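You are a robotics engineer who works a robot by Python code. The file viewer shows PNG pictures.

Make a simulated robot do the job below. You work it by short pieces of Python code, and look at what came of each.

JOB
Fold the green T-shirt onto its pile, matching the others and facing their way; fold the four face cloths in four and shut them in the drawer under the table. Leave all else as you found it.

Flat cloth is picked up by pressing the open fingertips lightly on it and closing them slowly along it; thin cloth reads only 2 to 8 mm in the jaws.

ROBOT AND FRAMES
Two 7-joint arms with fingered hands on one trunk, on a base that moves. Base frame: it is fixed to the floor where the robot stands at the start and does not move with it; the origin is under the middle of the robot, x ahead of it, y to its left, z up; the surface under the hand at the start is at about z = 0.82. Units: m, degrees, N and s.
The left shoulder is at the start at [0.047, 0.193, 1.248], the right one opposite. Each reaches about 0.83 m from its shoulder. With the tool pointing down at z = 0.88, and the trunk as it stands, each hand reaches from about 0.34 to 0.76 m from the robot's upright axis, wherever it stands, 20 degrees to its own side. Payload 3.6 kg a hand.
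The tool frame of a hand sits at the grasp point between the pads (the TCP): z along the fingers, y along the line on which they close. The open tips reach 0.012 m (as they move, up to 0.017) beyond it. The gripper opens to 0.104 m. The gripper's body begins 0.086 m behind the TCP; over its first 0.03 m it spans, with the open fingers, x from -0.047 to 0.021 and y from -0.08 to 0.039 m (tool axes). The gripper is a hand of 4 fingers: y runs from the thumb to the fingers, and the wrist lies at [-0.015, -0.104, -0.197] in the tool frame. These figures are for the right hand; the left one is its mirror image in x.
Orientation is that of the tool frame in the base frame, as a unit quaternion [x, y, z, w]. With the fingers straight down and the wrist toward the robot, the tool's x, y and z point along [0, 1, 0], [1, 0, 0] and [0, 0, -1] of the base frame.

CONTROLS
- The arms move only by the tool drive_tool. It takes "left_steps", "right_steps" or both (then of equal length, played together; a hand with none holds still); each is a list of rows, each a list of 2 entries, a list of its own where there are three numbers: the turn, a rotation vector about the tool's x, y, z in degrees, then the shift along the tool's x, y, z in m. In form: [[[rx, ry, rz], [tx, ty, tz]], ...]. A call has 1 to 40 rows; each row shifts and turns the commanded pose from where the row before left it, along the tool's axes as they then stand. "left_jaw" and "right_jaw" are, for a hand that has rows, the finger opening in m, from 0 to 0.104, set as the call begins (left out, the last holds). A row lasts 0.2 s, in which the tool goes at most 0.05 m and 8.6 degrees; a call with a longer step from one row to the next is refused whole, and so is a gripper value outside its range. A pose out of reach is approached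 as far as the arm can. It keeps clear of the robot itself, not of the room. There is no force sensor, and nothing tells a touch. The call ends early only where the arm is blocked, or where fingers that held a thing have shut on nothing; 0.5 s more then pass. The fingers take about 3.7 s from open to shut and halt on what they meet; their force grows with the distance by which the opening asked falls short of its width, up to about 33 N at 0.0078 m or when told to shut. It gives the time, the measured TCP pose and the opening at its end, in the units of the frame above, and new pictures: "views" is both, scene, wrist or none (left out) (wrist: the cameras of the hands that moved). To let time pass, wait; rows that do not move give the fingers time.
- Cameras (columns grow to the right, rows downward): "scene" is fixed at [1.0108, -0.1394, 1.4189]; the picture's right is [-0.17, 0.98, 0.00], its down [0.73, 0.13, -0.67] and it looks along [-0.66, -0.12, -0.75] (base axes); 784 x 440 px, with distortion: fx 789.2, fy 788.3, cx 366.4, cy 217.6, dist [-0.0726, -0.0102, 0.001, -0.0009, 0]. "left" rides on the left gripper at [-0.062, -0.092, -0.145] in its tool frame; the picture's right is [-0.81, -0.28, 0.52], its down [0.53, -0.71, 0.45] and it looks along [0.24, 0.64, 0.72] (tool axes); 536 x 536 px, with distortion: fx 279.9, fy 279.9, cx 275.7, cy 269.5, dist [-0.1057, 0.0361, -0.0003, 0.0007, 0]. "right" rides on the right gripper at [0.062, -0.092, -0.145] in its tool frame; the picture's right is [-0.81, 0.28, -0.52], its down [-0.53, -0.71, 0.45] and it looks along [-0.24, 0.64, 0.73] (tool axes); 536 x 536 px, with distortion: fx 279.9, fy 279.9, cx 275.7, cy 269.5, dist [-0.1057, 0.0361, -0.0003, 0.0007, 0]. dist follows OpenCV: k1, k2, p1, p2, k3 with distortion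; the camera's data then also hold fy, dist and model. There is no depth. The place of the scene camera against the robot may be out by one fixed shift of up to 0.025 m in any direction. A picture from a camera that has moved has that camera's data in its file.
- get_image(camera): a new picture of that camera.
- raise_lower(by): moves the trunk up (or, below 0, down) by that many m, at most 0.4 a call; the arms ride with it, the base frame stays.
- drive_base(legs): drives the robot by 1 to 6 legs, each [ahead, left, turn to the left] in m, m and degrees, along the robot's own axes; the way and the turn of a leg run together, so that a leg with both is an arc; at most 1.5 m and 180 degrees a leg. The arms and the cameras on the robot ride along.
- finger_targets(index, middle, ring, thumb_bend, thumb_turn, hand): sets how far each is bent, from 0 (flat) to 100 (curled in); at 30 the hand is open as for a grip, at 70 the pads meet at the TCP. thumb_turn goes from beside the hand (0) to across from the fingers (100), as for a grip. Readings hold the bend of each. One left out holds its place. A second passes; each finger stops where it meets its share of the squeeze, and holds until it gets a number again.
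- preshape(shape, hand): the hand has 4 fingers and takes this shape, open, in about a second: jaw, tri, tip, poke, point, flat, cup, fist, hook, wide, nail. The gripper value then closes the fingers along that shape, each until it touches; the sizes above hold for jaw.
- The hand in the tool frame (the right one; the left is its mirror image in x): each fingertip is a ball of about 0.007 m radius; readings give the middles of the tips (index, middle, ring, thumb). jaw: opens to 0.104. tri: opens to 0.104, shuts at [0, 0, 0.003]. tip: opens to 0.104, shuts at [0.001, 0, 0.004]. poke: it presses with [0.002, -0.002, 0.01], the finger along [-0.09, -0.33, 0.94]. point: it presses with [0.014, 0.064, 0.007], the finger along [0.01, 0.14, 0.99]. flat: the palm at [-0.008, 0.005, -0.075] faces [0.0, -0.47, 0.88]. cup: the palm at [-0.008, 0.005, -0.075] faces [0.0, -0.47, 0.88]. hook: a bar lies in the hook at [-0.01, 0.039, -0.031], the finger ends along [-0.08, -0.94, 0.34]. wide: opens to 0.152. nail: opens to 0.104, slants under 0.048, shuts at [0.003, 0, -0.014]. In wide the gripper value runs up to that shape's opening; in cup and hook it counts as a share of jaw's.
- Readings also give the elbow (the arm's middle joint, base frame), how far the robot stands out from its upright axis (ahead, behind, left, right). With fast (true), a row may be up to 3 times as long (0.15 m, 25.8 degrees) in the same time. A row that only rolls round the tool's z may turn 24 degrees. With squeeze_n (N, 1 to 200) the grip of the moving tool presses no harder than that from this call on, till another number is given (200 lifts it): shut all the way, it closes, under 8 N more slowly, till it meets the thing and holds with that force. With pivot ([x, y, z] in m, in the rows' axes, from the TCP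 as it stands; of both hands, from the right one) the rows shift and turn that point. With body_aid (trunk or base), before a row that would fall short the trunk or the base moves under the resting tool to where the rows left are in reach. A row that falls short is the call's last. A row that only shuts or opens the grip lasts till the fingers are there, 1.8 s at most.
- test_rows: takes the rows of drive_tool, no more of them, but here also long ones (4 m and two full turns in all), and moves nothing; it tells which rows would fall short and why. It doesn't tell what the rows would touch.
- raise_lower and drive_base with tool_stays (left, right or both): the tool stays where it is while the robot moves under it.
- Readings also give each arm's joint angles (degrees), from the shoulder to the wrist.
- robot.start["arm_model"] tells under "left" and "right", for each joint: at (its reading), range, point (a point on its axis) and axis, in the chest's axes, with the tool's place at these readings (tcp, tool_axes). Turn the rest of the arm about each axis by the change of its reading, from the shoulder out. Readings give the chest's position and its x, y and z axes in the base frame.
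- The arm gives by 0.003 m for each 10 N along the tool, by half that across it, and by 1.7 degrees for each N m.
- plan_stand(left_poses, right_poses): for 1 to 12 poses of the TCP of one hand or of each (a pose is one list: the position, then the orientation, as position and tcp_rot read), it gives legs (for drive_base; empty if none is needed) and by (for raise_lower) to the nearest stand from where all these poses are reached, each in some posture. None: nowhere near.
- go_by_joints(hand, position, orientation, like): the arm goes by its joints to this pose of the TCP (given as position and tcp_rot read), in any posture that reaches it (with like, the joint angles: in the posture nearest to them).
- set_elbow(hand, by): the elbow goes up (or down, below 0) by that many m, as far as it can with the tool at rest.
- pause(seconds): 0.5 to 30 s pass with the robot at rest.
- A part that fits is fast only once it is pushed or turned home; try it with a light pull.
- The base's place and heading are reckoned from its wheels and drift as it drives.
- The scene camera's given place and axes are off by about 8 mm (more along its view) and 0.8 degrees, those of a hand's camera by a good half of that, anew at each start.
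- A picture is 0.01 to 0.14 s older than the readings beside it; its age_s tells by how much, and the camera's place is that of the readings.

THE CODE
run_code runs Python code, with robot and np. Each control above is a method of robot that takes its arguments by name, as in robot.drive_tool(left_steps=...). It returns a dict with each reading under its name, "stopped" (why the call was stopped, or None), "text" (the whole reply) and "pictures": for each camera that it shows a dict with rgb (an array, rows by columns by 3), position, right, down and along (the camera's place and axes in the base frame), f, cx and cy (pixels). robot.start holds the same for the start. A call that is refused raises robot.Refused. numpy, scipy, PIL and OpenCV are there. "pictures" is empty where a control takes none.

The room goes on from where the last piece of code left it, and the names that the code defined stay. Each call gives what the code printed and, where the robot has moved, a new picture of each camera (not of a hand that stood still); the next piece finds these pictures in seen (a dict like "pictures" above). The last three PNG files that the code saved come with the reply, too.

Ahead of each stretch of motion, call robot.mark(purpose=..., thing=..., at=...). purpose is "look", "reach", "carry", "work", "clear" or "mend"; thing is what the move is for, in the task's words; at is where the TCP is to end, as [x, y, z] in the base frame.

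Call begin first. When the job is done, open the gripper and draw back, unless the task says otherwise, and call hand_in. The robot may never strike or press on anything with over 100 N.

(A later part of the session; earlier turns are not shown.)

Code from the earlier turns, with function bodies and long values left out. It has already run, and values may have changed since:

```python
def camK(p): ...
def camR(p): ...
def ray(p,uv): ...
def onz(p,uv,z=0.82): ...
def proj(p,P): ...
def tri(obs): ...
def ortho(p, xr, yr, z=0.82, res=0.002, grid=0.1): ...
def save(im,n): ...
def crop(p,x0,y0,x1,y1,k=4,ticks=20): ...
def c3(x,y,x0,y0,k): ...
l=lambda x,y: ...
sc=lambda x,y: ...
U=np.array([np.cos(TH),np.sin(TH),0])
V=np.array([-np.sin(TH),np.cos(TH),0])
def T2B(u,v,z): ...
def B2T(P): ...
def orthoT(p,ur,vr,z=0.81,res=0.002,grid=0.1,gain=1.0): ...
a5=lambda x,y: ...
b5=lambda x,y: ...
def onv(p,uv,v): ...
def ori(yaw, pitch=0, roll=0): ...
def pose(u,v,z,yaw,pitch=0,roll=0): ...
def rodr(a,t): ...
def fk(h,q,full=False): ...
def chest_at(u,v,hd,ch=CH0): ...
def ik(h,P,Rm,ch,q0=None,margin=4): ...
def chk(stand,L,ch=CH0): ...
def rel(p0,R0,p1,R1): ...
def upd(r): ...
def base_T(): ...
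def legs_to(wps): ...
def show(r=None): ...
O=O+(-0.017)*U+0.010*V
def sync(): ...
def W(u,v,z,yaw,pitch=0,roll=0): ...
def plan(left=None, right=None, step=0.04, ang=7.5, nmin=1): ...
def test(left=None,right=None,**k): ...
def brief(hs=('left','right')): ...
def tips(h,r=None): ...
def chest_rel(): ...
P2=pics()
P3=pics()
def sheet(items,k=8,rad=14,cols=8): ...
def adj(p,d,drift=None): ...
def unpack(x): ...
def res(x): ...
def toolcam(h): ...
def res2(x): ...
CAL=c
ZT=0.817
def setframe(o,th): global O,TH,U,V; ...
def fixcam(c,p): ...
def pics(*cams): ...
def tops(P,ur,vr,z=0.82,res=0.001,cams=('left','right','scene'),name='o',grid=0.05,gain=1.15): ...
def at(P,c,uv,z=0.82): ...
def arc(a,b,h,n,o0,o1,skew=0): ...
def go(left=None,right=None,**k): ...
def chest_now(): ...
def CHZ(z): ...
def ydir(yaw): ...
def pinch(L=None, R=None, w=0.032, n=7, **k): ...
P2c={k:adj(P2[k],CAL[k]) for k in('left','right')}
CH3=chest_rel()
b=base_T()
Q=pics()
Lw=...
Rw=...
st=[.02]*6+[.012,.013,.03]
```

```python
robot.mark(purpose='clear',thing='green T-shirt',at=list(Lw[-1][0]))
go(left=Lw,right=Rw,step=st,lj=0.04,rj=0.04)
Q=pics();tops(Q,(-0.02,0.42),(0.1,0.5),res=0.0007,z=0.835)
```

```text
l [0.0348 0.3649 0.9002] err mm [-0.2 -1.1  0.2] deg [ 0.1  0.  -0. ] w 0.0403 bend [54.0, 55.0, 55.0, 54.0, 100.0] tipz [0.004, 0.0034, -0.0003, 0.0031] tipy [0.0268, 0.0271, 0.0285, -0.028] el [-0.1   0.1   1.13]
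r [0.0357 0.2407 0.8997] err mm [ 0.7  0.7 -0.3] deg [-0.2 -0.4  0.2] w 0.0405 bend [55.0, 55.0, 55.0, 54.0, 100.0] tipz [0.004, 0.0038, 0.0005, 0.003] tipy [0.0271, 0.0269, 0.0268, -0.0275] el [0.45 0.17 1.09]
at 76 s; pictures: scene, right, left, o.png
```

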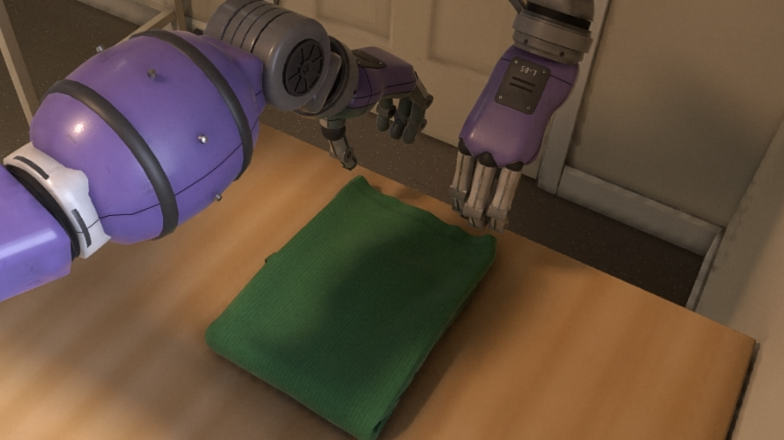

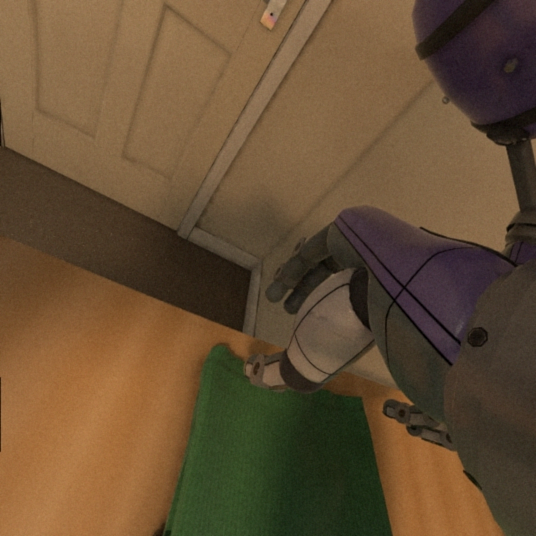

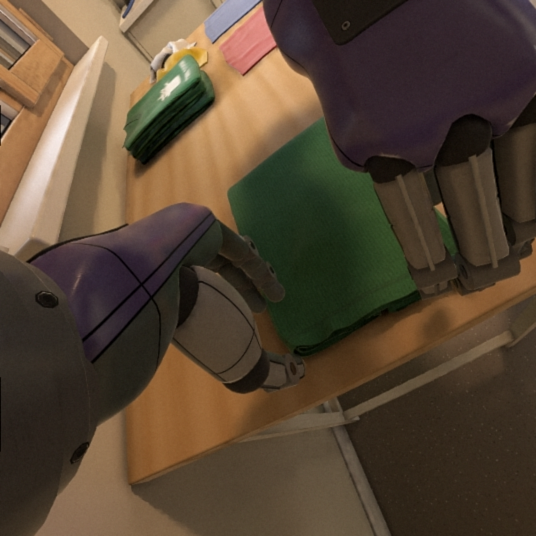

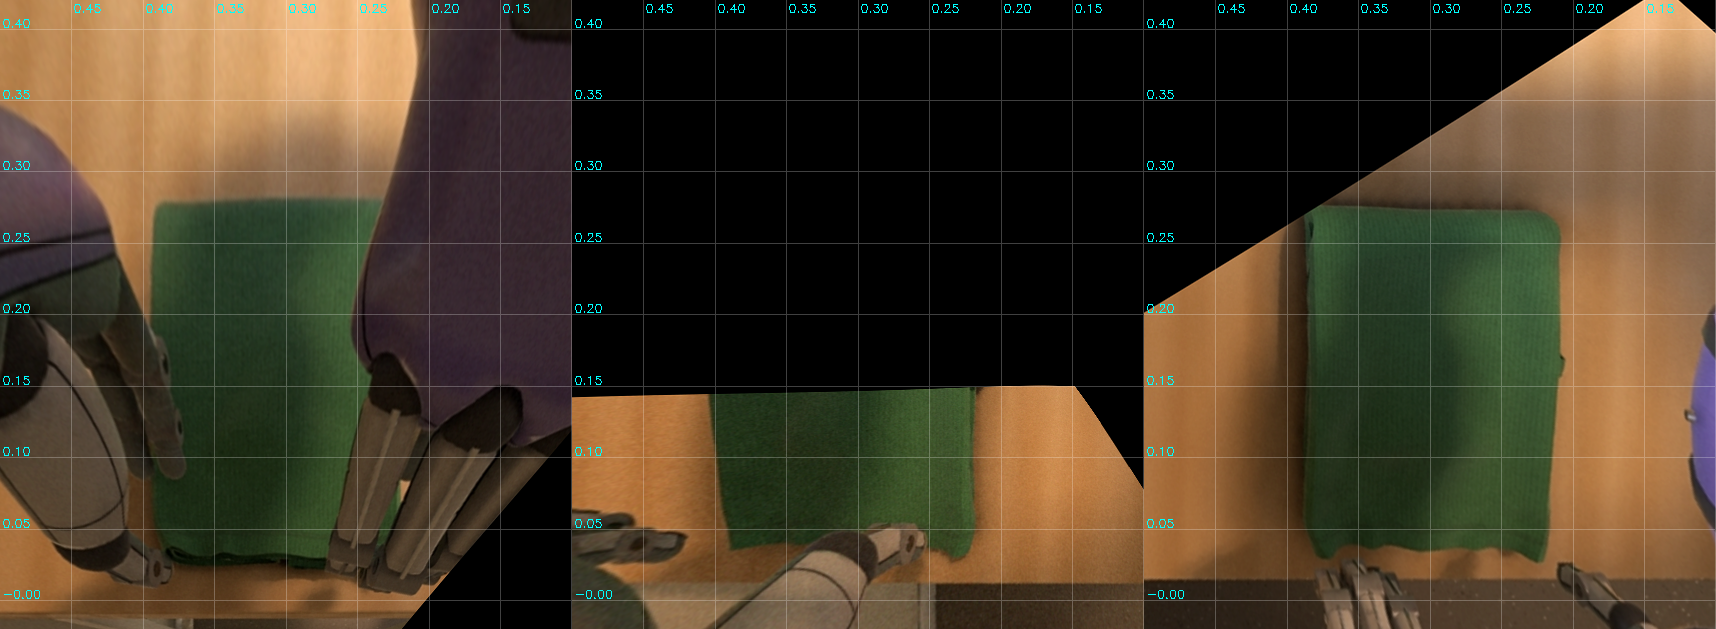

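```python
def campos(h,w): return B2T(w[0]+w[1].apply([0.062 if h=='right' else -0.062,-0.092,-0.145]))
gl=(.262,.362,.84,-10,-18,-9);gr=(.262,.238,.84,25,-18,9)
print(campos('left',W(*gl)),campos('right',W(*gr)))
chk(b,[('left',gl),('right',gr),('right',(.262,.238,.84,35,-18,9)),('left',(.22,.362,1.0,5,5,-9)),('right',(.28,.25,1.0,45,5,9)),('left',(.25,.39,1.10,35,30,-9)),('right',(.33,.295,1.10,70,30,9)),('left',(.26,.40,1.13,75,38,-9)),('right',(.384,.40,1.13,105,38,9))],CH3)
LA=[W(.12,.365,.90,-4,-8,-3),W(.22,.364,.885,-8,-15,-7),W(.262,.362,.86,-10,-18,-9)];RA=[W(.2,.2,.91,120,0,0),W(.27,.21,.90,65,-12,6),W(.262,.238,.86,25,-18,9)]
test(left=LA,right=RA)
```

```text
[0.2157 0.331  1.0139] [0.2092 0.2559 1.0139]
l (0.262, 0.362, 0.84, -10, -18, -9) OK  [  75    2  -30   56   45 -103  -68] [0.13 0.15 1.03]
r (0.262, 0.238, 0.84, 25, -18, 9) NO 0.007 3.1 [  32  -19  -35  105  -34 -111   90] [ 0.39 -0.05  0.92]
r (0.262, 0.238, 0.84, 35, -18, 9) OK  [  76   11  -79  105   35 -111  140] [0.54 0.14 1.02]
l (0.22, 0.362, 1.0, 5, 5, -9) OK  [  77   14  -14   76   70 -111  -48] [0.06 0.15 1.04]
r (0.28, 0.25, 1.0, 45, 5, 9) OK  [ 124    4 -102  115   69 -111  155] [0.5  0.2  1.25]
l (0.25, 0.39, 1.1, 35, 30, -9) OK  [ 69  11  -1  99  66 -91 -23] [0.06 0.12 1.  ]
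r (0.33, 0.295, 1.1, 70, 30, 9) OK  [  48  -19  -39  133  -50 -103   24] [0.39 0.02 0.95]
l (0.26, 0.4, 1.13, 75, 38, -9) OK  [ 60   6 -11 124  18 -80  11] [0.1  0.09 0.97]
r (0.384, 0.4, 1.13, 105, 38, 9) OK  [ 60   7 -10 125  20 -80  11] [0.54 0.09 0.97]
21 rows: every row is in reach
left fingertips at the last pose, as now bent (base frame): [[0.705, -0.218, 0.848], [0.713, -0.203, 0.846], [0.724, -0.189, 0.847], [0.664, -0.185, 0.865]]
right fingertips at the last pose, as now bent (base frame): [[0.667, -0.307, 0.848], [0.668, -0.323, 0.845], [0.669, -0.34, 0.847], [0.616, -0.316, 0.865]]
at 76 s; pictures: scene
```

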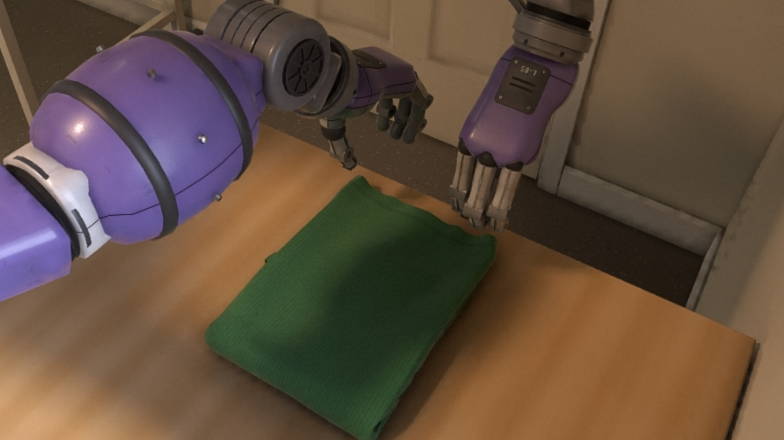

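```python
def liftpath(n=14,u0=.255,z0=.835):
    Lw=[];Rw=[]
    for i in range(1,n+1):
        t=i/n;ph=90*t**1.15;c=np.array([u0+.09*np.sin(np.radians(ph)),.30+.10*(1-np.cos(np.radians(ph)))]);nrm=ydir(ph+90)
        z=z0+(1.125-z0)*t;pt=-18+56*t
        Lw.append(W(*(c+.062*nrm),z,ph-10-4*t,pt,-9));Rw.append(W(*(c-.062*nrm),z,ph+25-11*t,pt,9))
    return Lw,Rw
Lw,Rw=liftpath()
test(left=LA+[W(.255,.362,.835,-10,-18,-9)]+Lw,right=RA+[W(.255,.238,.835,25,-18,9)]+Rw,step=0.048,ang=8.5)
```

```text
33 rows: every row is in reach
left fingertips at the last pose, as now bent (base frame): [[0.741, -0.158, 1.139], [0.728, -0.146, 1.137], [0.714, -0.136, 1.138], [0.71, -0.189, 1.105]]
right fingertips at the last pose, as now bent (base frame): [[0.834, -0.195, 1.139], [0.851, -0.195, 1.137], [0.867, -0.198, 1.138], [0.834, -0.238, 1.105]]
at 76 s; pictures: scene
```

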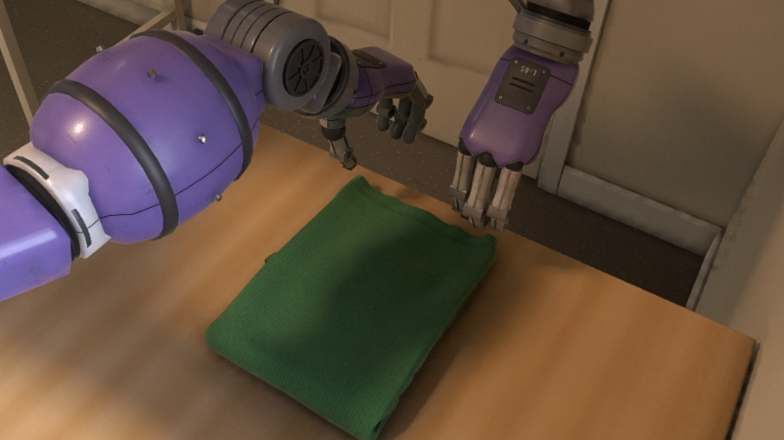

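```python
LA[-1]=W(.264,.360,.86,-10,-18,-9);RA[-1]=W(.263,.243,.86,25,-18,9)
robot.mark(purpose='reach',thing='green T-shirt',at=list(LA[-1][0]))
go(left=LA,right=RA,lj=0.034,rj=0.034,step=0.04,ang=8.3)
print(tips('left'),tips('right'));show()
Q=pics();tops(Q,(0.1,0.4),(0.15,0.45),res=0.0005,z=0.83)
```

```text
l [0.2638 0.3597 0.8598] err mm [-0.2 -0.3 -0.2] deg [ 0.2 -0.   0. ] w 0.0341 bend [57.0, 57.0, 57.0, 57.0, 100.0] tipz [0.0037, 0.004, -0.0001, 0.0027] tipy [0.0246, 0.0246, 0.0248, -0.0249] el [0.06 0.18 1.12]
r [0.2636 0.2429 0.8592] err mm [ 0.6 -0.1 -0.8] deg [ 0.3 -0.   0.1] w 0.0326 bend [57.0, 57.0, 57.0, 57.0, 100.0] tipz [0.0034, 0.0029, -0.0002, 0.0027] tipy [0.0244, 0.0234, 0.0241, -0.0253] el [0.54 0.16 1.06]
[[0.2849 0.3496 0.8495]
 [0.2868 0.366  0.8467]
 [0.2904 0.3825 0.848 ]
 [0.2396 0.3633 0.8651]] [[0.2812 0.2583 0.8493]
 [0.287  0.2419 0.8474]
 [0.2945 0.2279 0.8478]
 [0.2406 0.2336 0.8647]]
stopped: None t 80.0 base [ 0.315 -0.171 89.919] out [0.64, 0.26, 0.33, 0.27] trunk [-0.436, 0.1] chest [ 0.3166 -0.1299  1.2138] pitch 24.8
  left [0.2638 0.3597 0.8598] w 0.0341 q [97.3, 16.9, -82.8, 59.4, 95.0, -79.7, -56.3] el [0.061 0.182 1.117]
  right [0.2636 0.2429 0.8592] w 0.0326 q [87.0, 10.1, -85.8, 103.7, 48.0, -109.4, 157.2] el [0.536 0.165 1.061]
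at 80 s; pictures: scene, right, left, o.png
```

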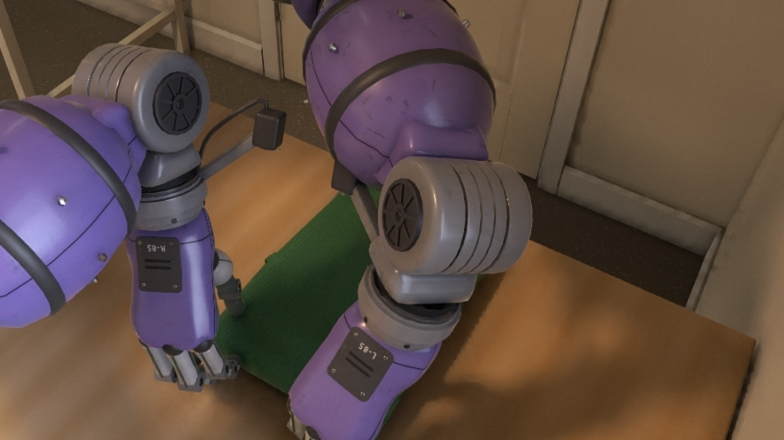

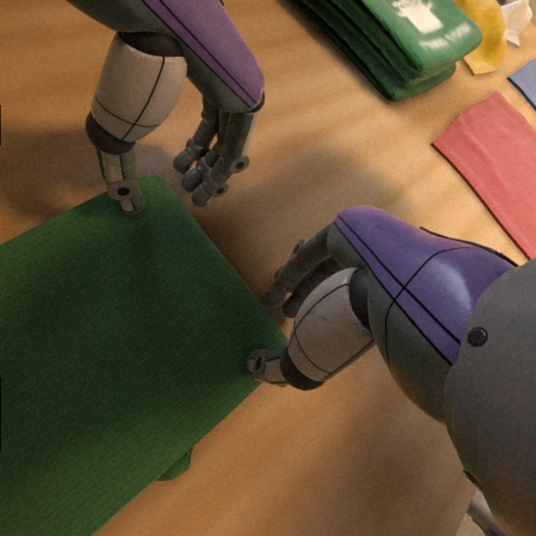

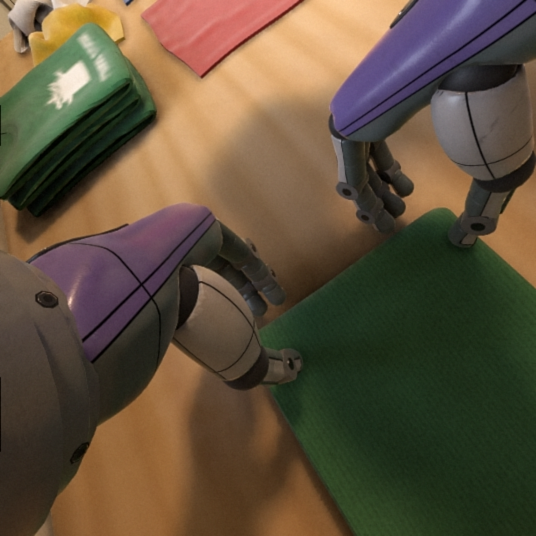

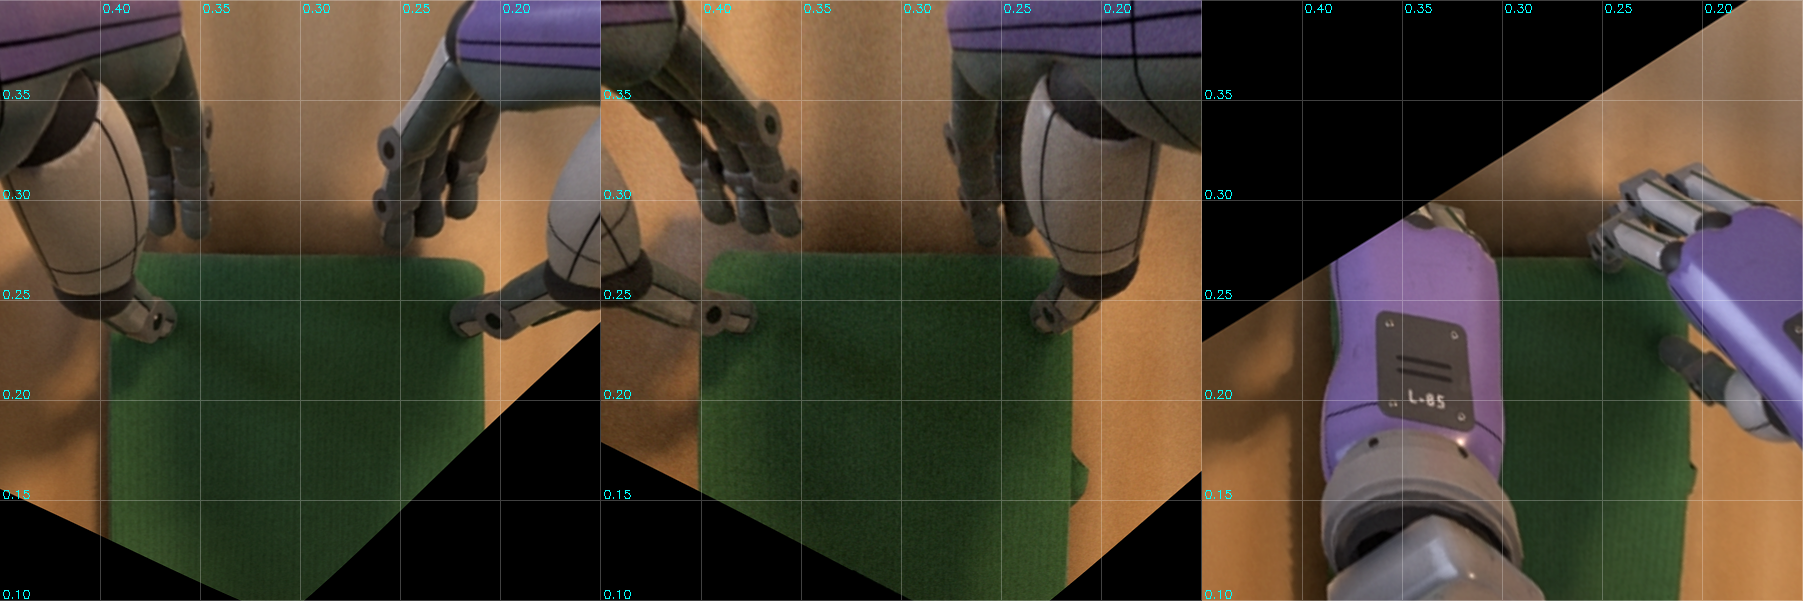

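```python
robot.mark(purpose='reach',thing='green T-shirt',at=list(T2B(.253,.362,.834)))
go(left=[W(.264,.360,.841,-10,-18,-9)],right=[W(.263,.243,.841,25,-18,9)],step=0.008)
```

```text
l [0.2635 0.3596 0.8409] err mm [-0.5 -0.4 -0.1] deg [ 0.2 -0.   0. ] w 0.0341 bend [57.0, 57.0, 57.0, 57.0, 100.0] tipz [0.0037, 0.004, -0.0001, 0.0027] tipy [0.0246, 0.0246, 0.0248, -0.0249] el [0.07 0.18 1.11]
r [0.2636 0.2428 0.8407] err mm [ 0.6 -0.2 -0.3] deg [ 0.2 -0.1 -0.1] w 0.0326 bend [57.0, 57.0, 57.0, 57.0, 100.0] tipz [0.0034, 0.0029, -0.0002, 0.0027] tipy [0.0244, 0.0234, 0.0241, -0.0253] el [0.54 0.16 1.05]
at 81 s; pictures: scene, right, left
```

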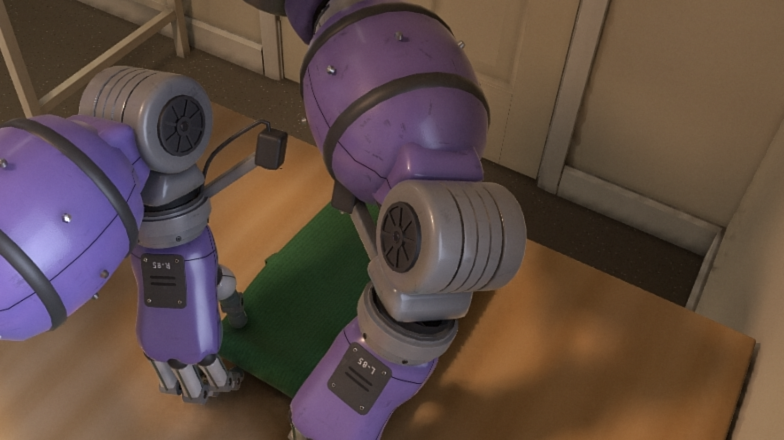

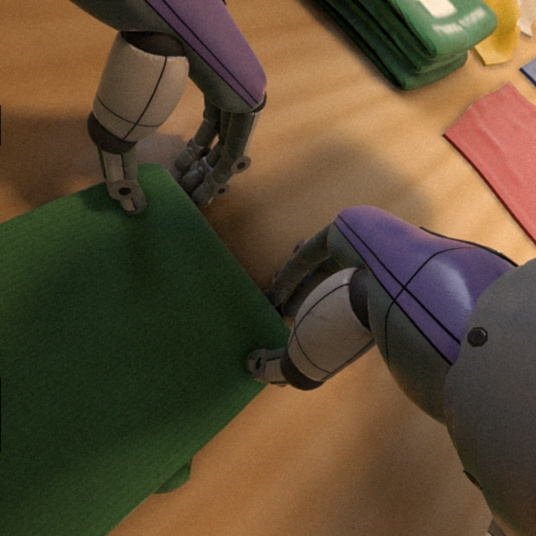

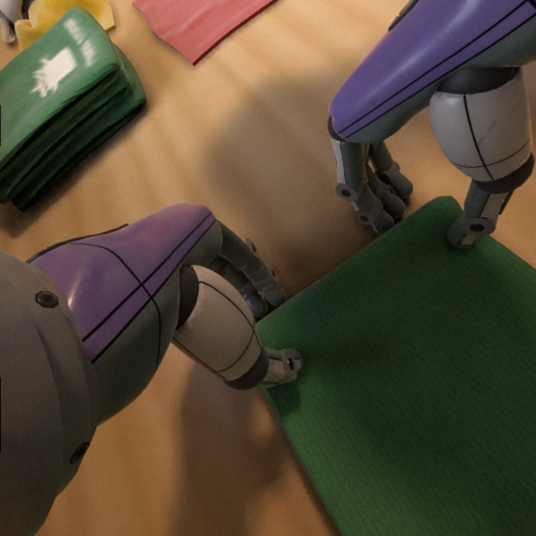

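```python
go(left=[W(.263,.360,.8355,-10,-9,-9)],right=[W(.262,.243,.8355,25,-9,9)],step=0.004,ang=4.6)
Lw=[W(.263-.008*t,.360+.001*t,.8355-.003*t,-10,-9,-9) for t in (.2,.4,.6,.8,1,1,1)];Rw=[W(.262-.008*t,.243-.003*t,.8355-.003*t,25,-9,9) for t in (.2,.4,.6,.8,1,1,1)]
go(left=Lw,right=Rw,lj=0,rj=0)
```

```text
l [0.2625 0.3592 0.8364] err mm [-0.5 -0.8  0.9] deg [ 0.3  0.1 -0. ] w 0.0343 bend [57.0, 57.0, 57.0, 56.0, 100.0] tipz [0.0037, 0.004, -0.0001, 0.0027] tipy [0.0246, 0.0246, 0.0248, -0.0249] el [0.05 0.17 1.09]
r [0.263  0.2432 0.8365] err mm [1.  0.2 1. ] deg [-0.3  0.1  0.3] w 0.0328 bend [57.0, 58.0, 57.0, 57.0, 100.0] tipz [0.0034, 0.0037, -0.0002, 0.0027] tipy [0.0244, 0.0226, 0.0241, -0.0253] el [0.5  0.16 1.06]
l [0.256  0.3598 0.8353] err mm [ 1.  -1.2  2.8] deg [ 0.4 -0.   0. ] w 0.0022 bend [70.0, 71.0, 71.0, 63.0, 100.0] tipz [0.0039, 0.004, 0.0011, 0.0026] tipy [0.0019, 0.0033, -0.0007, -0.0154] el [0.05 0.17 1.09]
r [0.2547 0.2408 0.8357] err mm [0.7 0.8 3.2] deg [0.2 0.4 0.1] w 0.0018 bend [70.0, 71.0, 72.0, 64.0, 100.0] tipz [0.0036, 0.0039, 0.0005, 0.0033] tipy [0.0029, 0.0042, -0.0001, -0.0162] el [0.5  0.16 1.06]
at 84 s; pictures: scene, right, left
```

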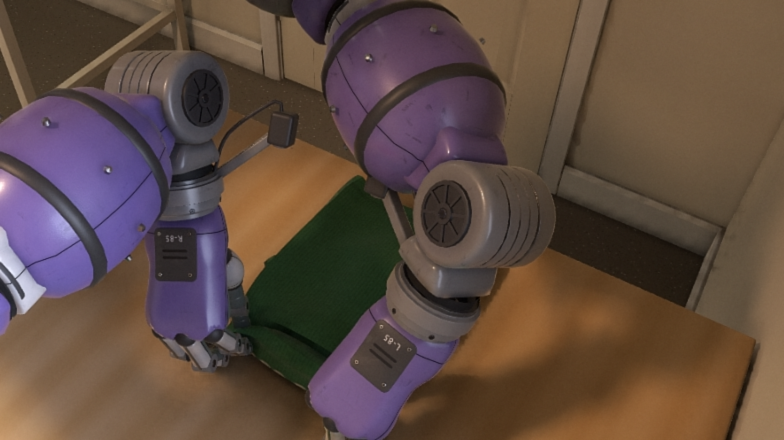

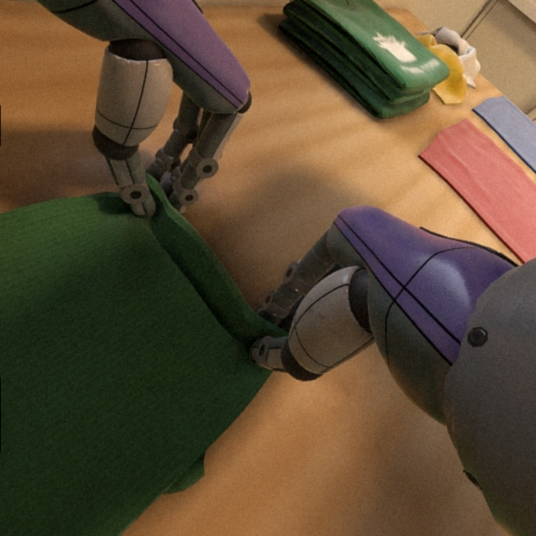

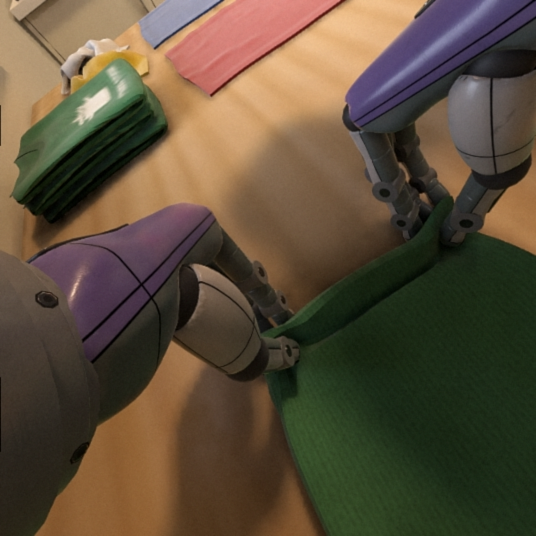

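```python
def liftpath(n=16,u0=.255,z0=.836):
    Lw=[];Rw=[]
    for i in range(1,n+1):
        t=i/n;ph=90*t**1.2;c=np.array([u0+.09*np.sin(np.radians(ph)),.3005+.10*(1-np.cos(np.radians(ph)))]);nrm=ydir(ph+90)
        z=z0+(1.135-z0)*t;pt=-9+47*t
        Lw.append(W(*(c+.0615*nrm),z,ph-10-4*t,pt,-9));Rw.append(W(*(c-.0615*nrm),z,ph+25-11*t,pt,9))
    return Lw,Rw
Lw,Rw=liftpath();test(left=Lw,right=Rw,ang=8.5)
robot.mark(purpose='carry',thing='green T-shirt',at=list(T2B(.62,.355,.90)))
go(left=Lw[:5],right=Rw[:5],ang=8.5)
```

```text
16 rows: every row is in reach
left fingertips at the last pose, as now bent (base frame): [[0.731, -0.174, 1.134], [0.717, -0.161, 1.131], [0.702, -0.153, 1.131], [0.718, -0.18, 1.124]]
right fingertips at the last pose, as now bent (base frame): [[0.831, -0.213, 1.134], [0.848, -0.212, 1.13], [0.864, -0.218, 1.13], [0.836, -0.228, 1.123]]
l [0.2658 0.3642 0.9296] err mm [-0.  -0.7  0.2] deg [ 0.  -0.  -0.1] w 0.0 bend [70.0, 70.0, 72.0, 65.0, 100.0] tipz [0.0042, 0.0052, 0.0011, 0.0029] tipy [0.0013, 0.0019, -0.0007, -0.0122] el [-0.03  0.15  1.11]
r [0.3135 0.2514 0.9291] err mm [ 1.1  0.3 -0.3] deg [-0.2  0.4 -0.2] w 0.0 bend [68.0, 70.0, 72.0, 67.0, 100.0] tipz [0.005, 0.0058, 0.0005, 0.0033] tipy [0.004, 0.0043, -0.0001, -0.0134] el [0.53 0.2  1.17]
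at 88 s; pictures: scene, right, left
```

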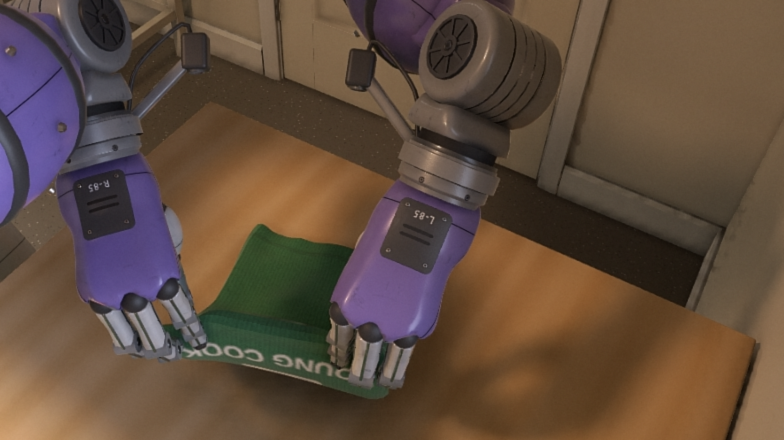

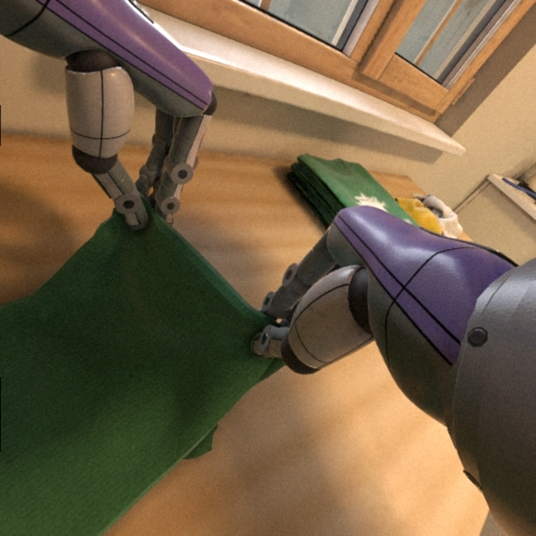

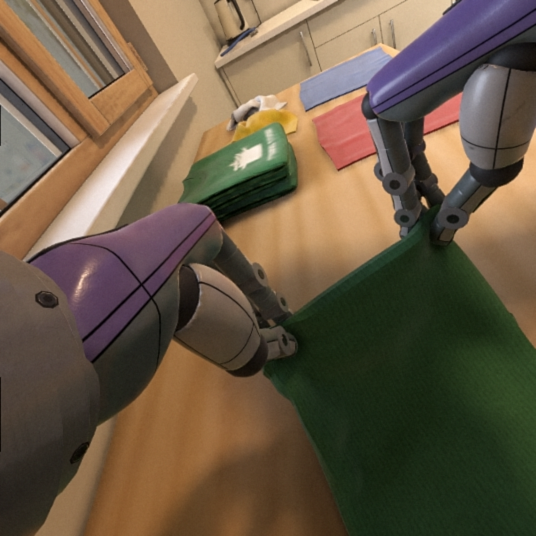

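```python
go(left=Lw[5:],right=Rw[5:],ang=8.5);show()
Q=pics()
```

```text
l [0.2834 0.3997 1.1345] err mm [-0.1 -0.8 -0.5] deg [ 0.1 -0.  -0.1] w 0.0 bend [70.0, 70.0, 71.0, 66.0, 100.0] tipz [0.0042, 0.0057, 0.0011, 0.0023] tipy [0.0013, 0.0032, -0.0007, -0.0139] el [-0.06  0.12  1.12]
r [0.4073 0.3991 1.1349] err mm [ 0.8 -1.4 -0.1] deg [-0.   0.  -0.1] w 0.0 bend [66.0, 71.0, 72.0, 68.0, 99.0] tipz [0.005, 0.0047, 0.0005, 0.0029] tipy [0.0059, 0.0022, -0.0001, -0.0109] el [0.75 0.08 1.28]
stopped: None t 92.6 base [ 0.315 -0.171 89.919] out [0.6, 0.26, 0.45, 0.5] trunk [-0.436, 0.1] chest [ 0.3162 -0.1299  1.214 ] pitch 24.8
  left [0.2834 0.3997 1.1345] w 0.0 q [90.9, 41.3, -58.7, 123.8, 22.0, -65.2, 64.1] el [-0.062  0.124  1.118]
  right [0.4073 0.3991 1.1349] w 0.0 q [141.1, 54.0, -117.6, 125.4, 16.6, -43.7, 101.3] el [0.747 0.076 1.284]
at 93 s; pictures: scene, right, left
```

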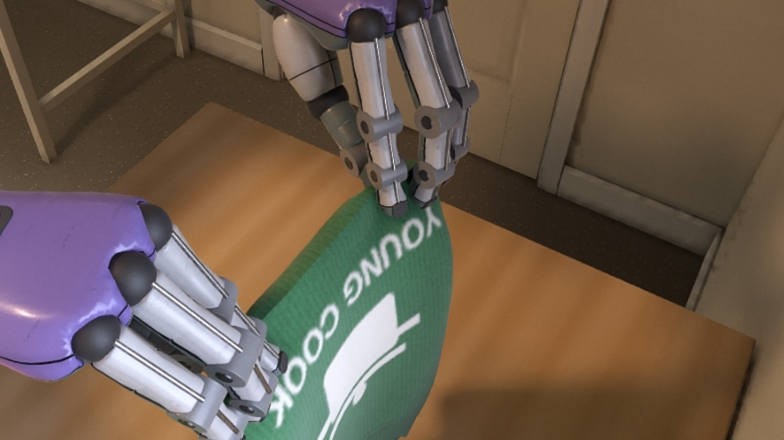

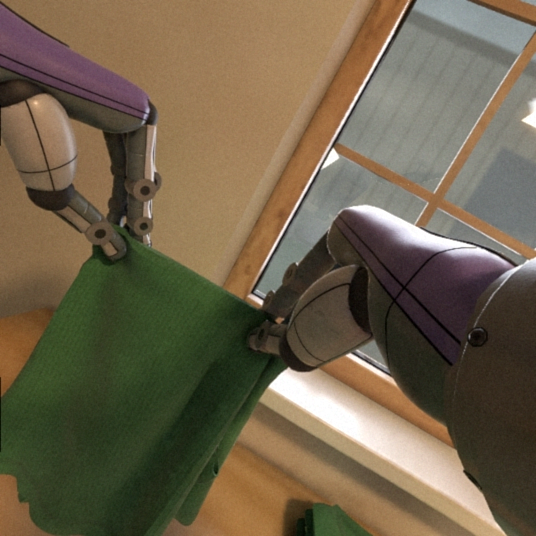

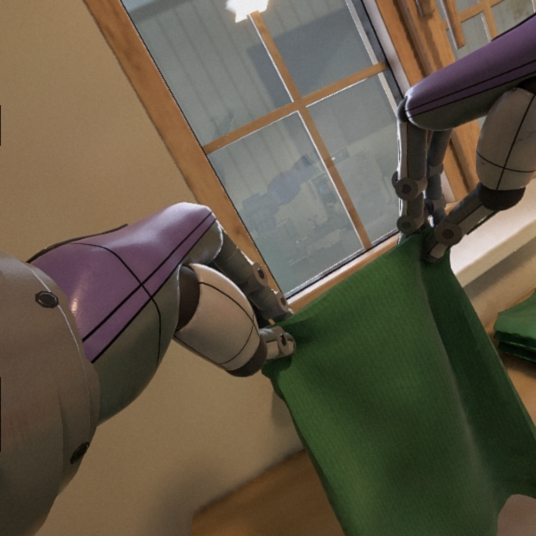

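```python
robot.mark(purpose='carry',thing='green T-shirt',at=list(T2B(.62,.36,1.135)))
r=upd(robot.drive_base(legs=legs_to([(0.65,-0.205,90)])));show();sync()
Q=pics();tops(Q,(0.45,1.0),(0.25,0.66),res=0.0008,z=0.87,cams=('left','right'))
```

```text
stopped: None t 96.3 base [ 0.643 -0.208 89.819] out [0.6, 0.26, 0.45, 0.5] trunk [-0.437, 0.1] chest [ 0.6468 -0.1629  1.214 ] pitch 24.8
  left [0.6125 0.3667 1.1342] w 0.0 q [90.9, 41.3, -58.7, 123.8, 22.1, -65.1, 64.0] el [0.267 0.09  1.118]
  right [0.7364 0.3669 1.1345] w 0.0 q [141.0, 54.0, -117.5, 125.2, 16.5, -43.7, 101.4] el [1.077 0.045 1.284]
at 96 s; pictures: scene, right, left, o.png
```

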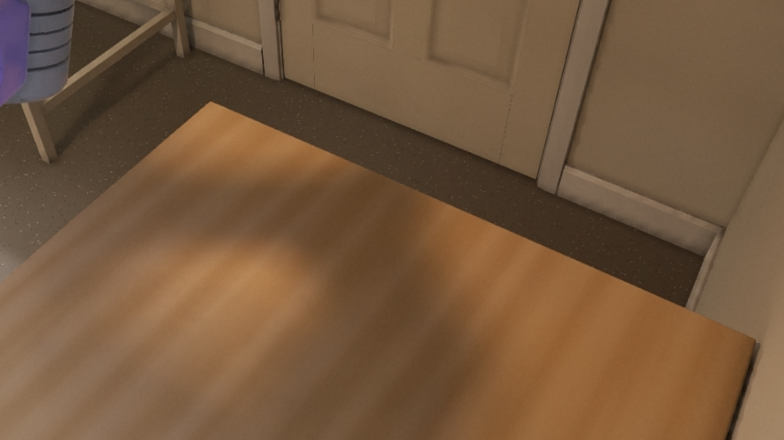

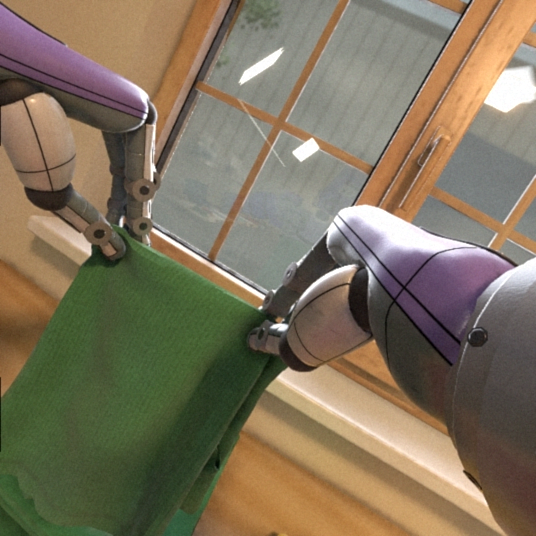

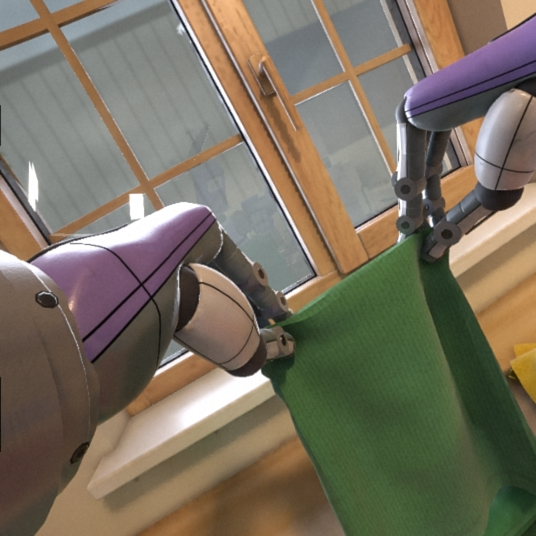

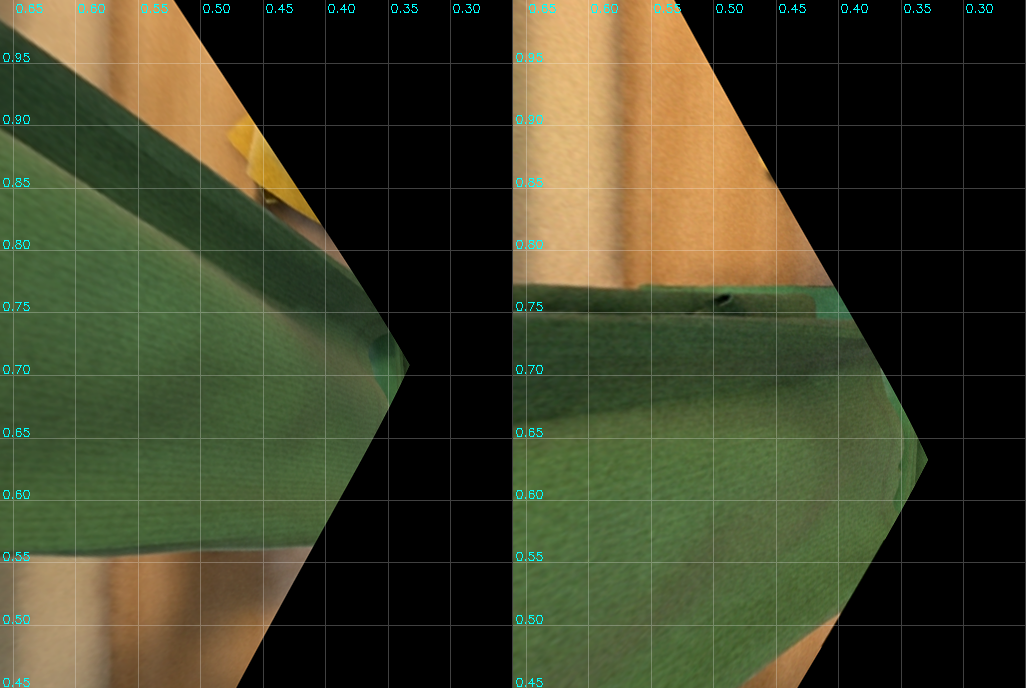

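```python
save(np.hstack([crop(Q['left'],70,430,170,520,6),crop(Q['right'],0,190,100,280,6),crop(P2['left'],160,70,260,160,6)]),'a')
save(np.hstack([crop(Q['right'],0,400,260,536,4),crop(Q['left'],400,400,536,536,4)]),'b')
```

```text
at 96 s; pictures: a.png, b.png
```

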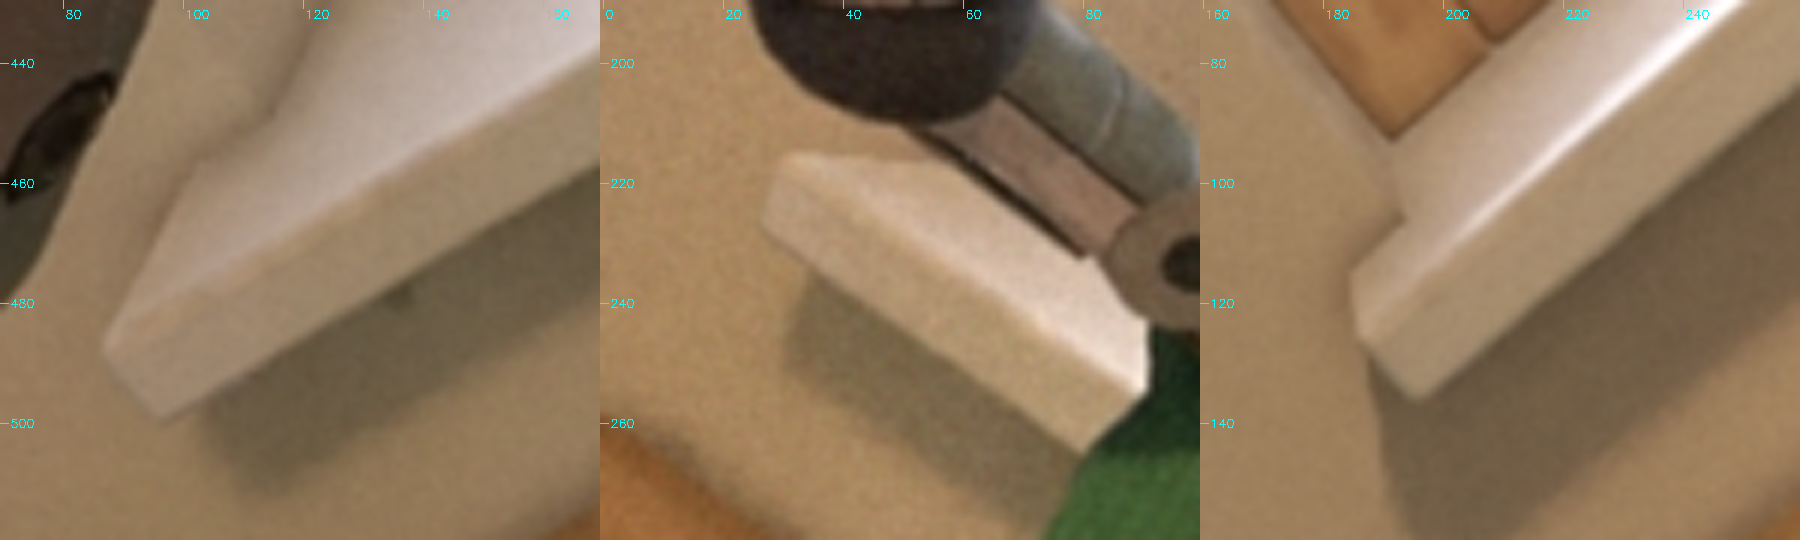

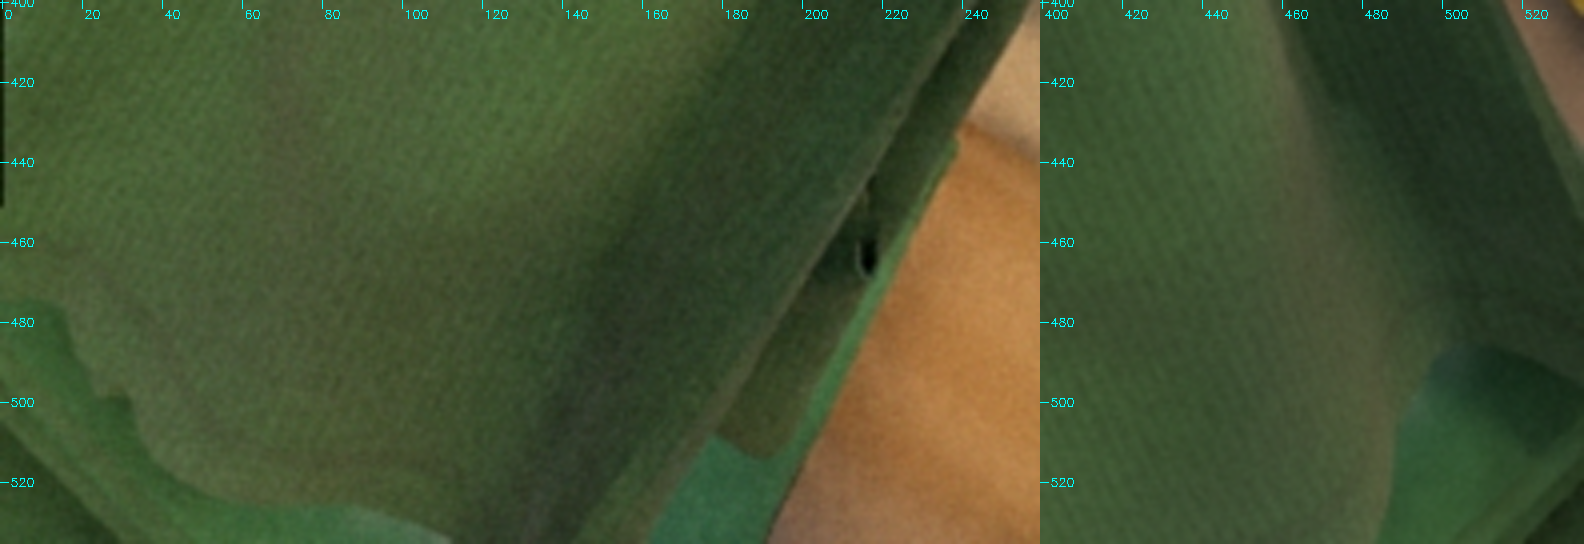

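```python
P3c={k:adj(P3[k],CAL[k]) for k in('left','right')}
X,e=tri([(P2c['left'],(195.5,136)),(P3c['left'],(134,63.5))]);print(B2T(X),e)
print(B2T(onz(P2c['left'],(195.5,136),0.945)),at(Q,'left',(96,499),0.945),at(Q,'right',(26.5,226.5),0.945))
X,e=tri([(Q['left'],(96,499)),(Q['right'],(26.5,226.5))]);print(B2T(X),e)
print('pile corner',at(Q,'right',(239,436),0.868),'wall edge',at(Q,'right',(260,441),ZT),at(Q,'right',(0,262),ZT),at(Q,'left',(165,527),ZT))
for uv in [(12,475),(60,525),(178,508),(192,514)]: print(onv(Q['right'],uv,0.375))
```

```text
[0.2442 0.5941 0.9491] [0.0027, 0.0027]
[0.2446 0.6007 0.945 ] [0.2354 0.593  0.945 ] [0.2284 0.5935 0.945 ]
[0.2534 0.5738 0.9573] [0.0001, 0.0001]
pile corner [0.7721 0.5595 0.868 ] wall edge [0.8157 0.634  0.817 ] [0.1485 0.6238 0.817 ] [0.2708 0.6112 0.817 ]
[0.5799 0.375  0.8317]
[0.6512 0.375  0.8193]
[0.7452 0.375  0.9324]
[0.7583 0.375  0.9364]
at 96 s; pictures: none, as the robot has not moved
```

```python
O=O-0.007*U-0.007*V
for z in (0.89,0.90,0.91):
    print(z,[at(Q,'right',uv,z) for uv in [(12,475),(30,500),(60,525),(110,534),(178,508),(192,514)]],[at(Q,'left',uv,z) for uv in [(505,486),(488,520),(525,513)]])
brief()
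save(np.hstack([np.clip(Q['left']['rgb']*1.5,0,255).astype(np.uint8),np.clip(Q['right']['rgb']*1.5,0,255).astype(np.uint8)]),'a')
```

```text
0.89 [array([0.6123, 0.353 , 0.89  ]), array([0.6409, 0.3483, 0.89  ]), array([0.6748, 0.348 , 0.89  ]), array([0.7129, 0.3622, 0.89  ]), array([0.7528, 0.411 , 0.89  ]), array([0.7683, 0.4142, 0.89  ])] [array([0.723, 0.361, 0.89 ]), array([0.6903, 0.351 , 0.89  ]), array([0.7171, 0.342 , 0.89  ])]
0.9 [array([0.6167, 0.3481, 0.9   ]), array([0.6443, 0.3435, 0.9   ]), array([0.6772, 0.3432, 0.9   ]), array([0.714, 0.357, 0.9  ]), array([0.7527, 0.4041, 0.9   ]), array([0.7677, 0.4072, 0.9   ])] [array([0.7196, 0.3558, 0.9   ]), array([0.688 , 0.3461, 0.9   ]), array([0.7139, 0.3374, 0.9   ])]
0.91 [array([0.6211, 0.3431, 0.91  ]), array([0.6478, 0.3387, 0.91  ]), array([0.6796, 0.3384, 0.91  ]), array([0.7151, 0.3517, 0.91  ]), array([0.7525, 0.3973, 0.91  ]), array([0.767 , 0.4003, 0.91  ])] [array([0.7163, 0.3506, 0.91  ]), array([0.6857, 0.3412, 0.91  ]), array([0.7107, 0.3328, 0.91  ])]
l [0.6195 0.3737 1.1342] err mm [0. 0. 0.] deg [0. 0. 0.] w 0.0 bend [70.0, 70.0, 71.0, 66.0, 100.0] tipz [0.0034, 0.0057, 0.0011, 0.0023] tipy [0.0025, 0.0032, -0.0007, -0.0139] el [0.27 0.1  1.12]
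r [0.7434 0.3739 1.1345] err mm [0. 0. 0.] deg [0. 0. 0.] w 0.0 bend [66.0, 71.0, 72.0, 68.0, 99.0] tipz [0.005, 0.0047, 0.0005, 0.0029] tipy [0.0059, 0.0022, -0.0001, -0.0109] el [1.08 0.05 1.28]
at 96 s; pictures: a.png
```

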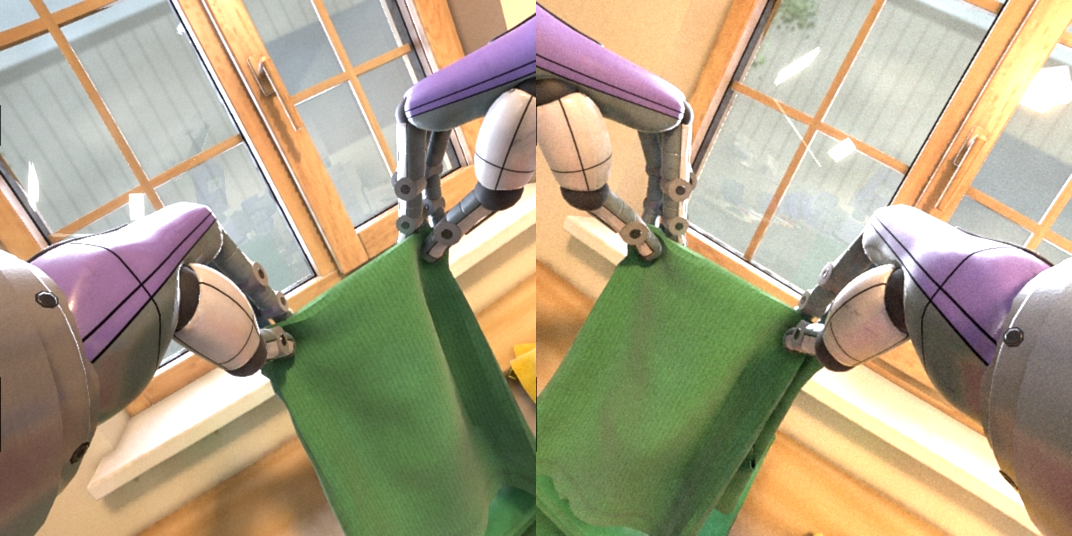

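```python
def both(v,z,pt,uc=0.680,hw=0.063,toe=14): return W(uc-hw,v,z,90-toe,pt,-9),W(uc+hw,v,z,90+toe,pt,9)
path=[(0.50,1.132,38),(0.575,1.122,38),(0.598,1.108,38),(0.594,1.095,38),(0.572,1.084,38),(0.54,1.068,38),(0.50,1.036,38),(0.46,0.997,38),(0.42,0.956,35),(0.388,0.922,30),(0.364,0.897,24)]
Lw,Rw=map(list,zip(*[both(*p) for p in path]));st=[.035,.03,.015,.012,.014,.018,.02,.02,.02,.018,.014]
test(left=Lw,right=Rw,step=st)
```

```text
30 rows: every row is in reach
left fingertips at the last pose, as now bent (base frame): [[1.018, -0.334, 0.895], [1.004, -0.322, 0.891], [0.989, -0.315, 0.892], [1.003, -0.341, 0.89]]
right fingertips at the last pose, as now bent (base frame): [[1.121, -0.371, 0.896], [1.138, -0.376, 0.892], [1.154, -0.381, 0.892], [1.121, -0.388, 0.89]]
at 97 s; pictures: scene
```

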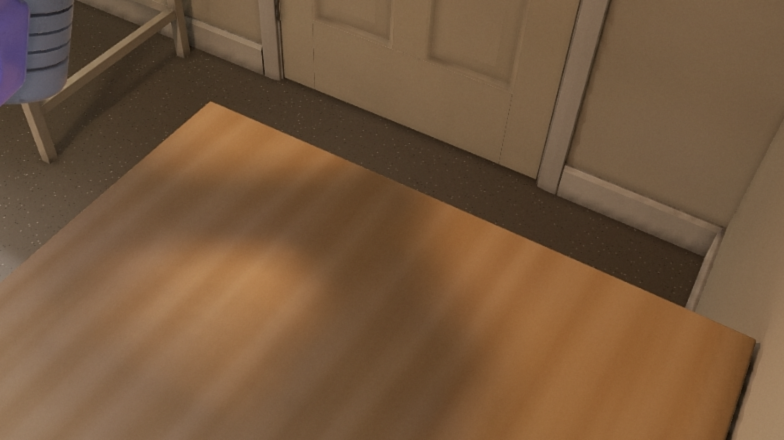

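```python
robot.mark(purpose='carry',thing='green T-shirt',at=list(Lw[-1][0]))
go(left=Lw[:3],right=Rw[:3],step=st[:3])
Q=pics();tops(Q,(0.45,0.9),(0.35,0.66),res=0.0007,z=0.87,cams=('left','right'))
```

```text
l [0.6176 0.5973 1.1083] err mm [ 0.6 -0.7  0.3] deg [ 0.2  0.2 -0. ] w 0.0 bend [70.0, 70.0, 71.0, 66.0, 100.0] tipz [0.0034, 0.0057, 0.0011, 0.0023] tipy [0.0025, 0.0032, -0.0007, -0.0139] el [0.39 0.16 1.16]
r [0.7435 0.597  1.1086] err mm [ 0.5 -1.   0.6] deg [ 0.1  0.1 -0.1] w 0.0 bend [66.0, 71.0, 72.0, 68.0, 99.0] tipz [0.005, 0.0047, 0.0005, 0.0029] tipy [0.0059, 0.0022, -0.0001, -0.0109] el [0.95 0.15 1.26]
at 100 s; pictures: scene, right, left, o.png
```

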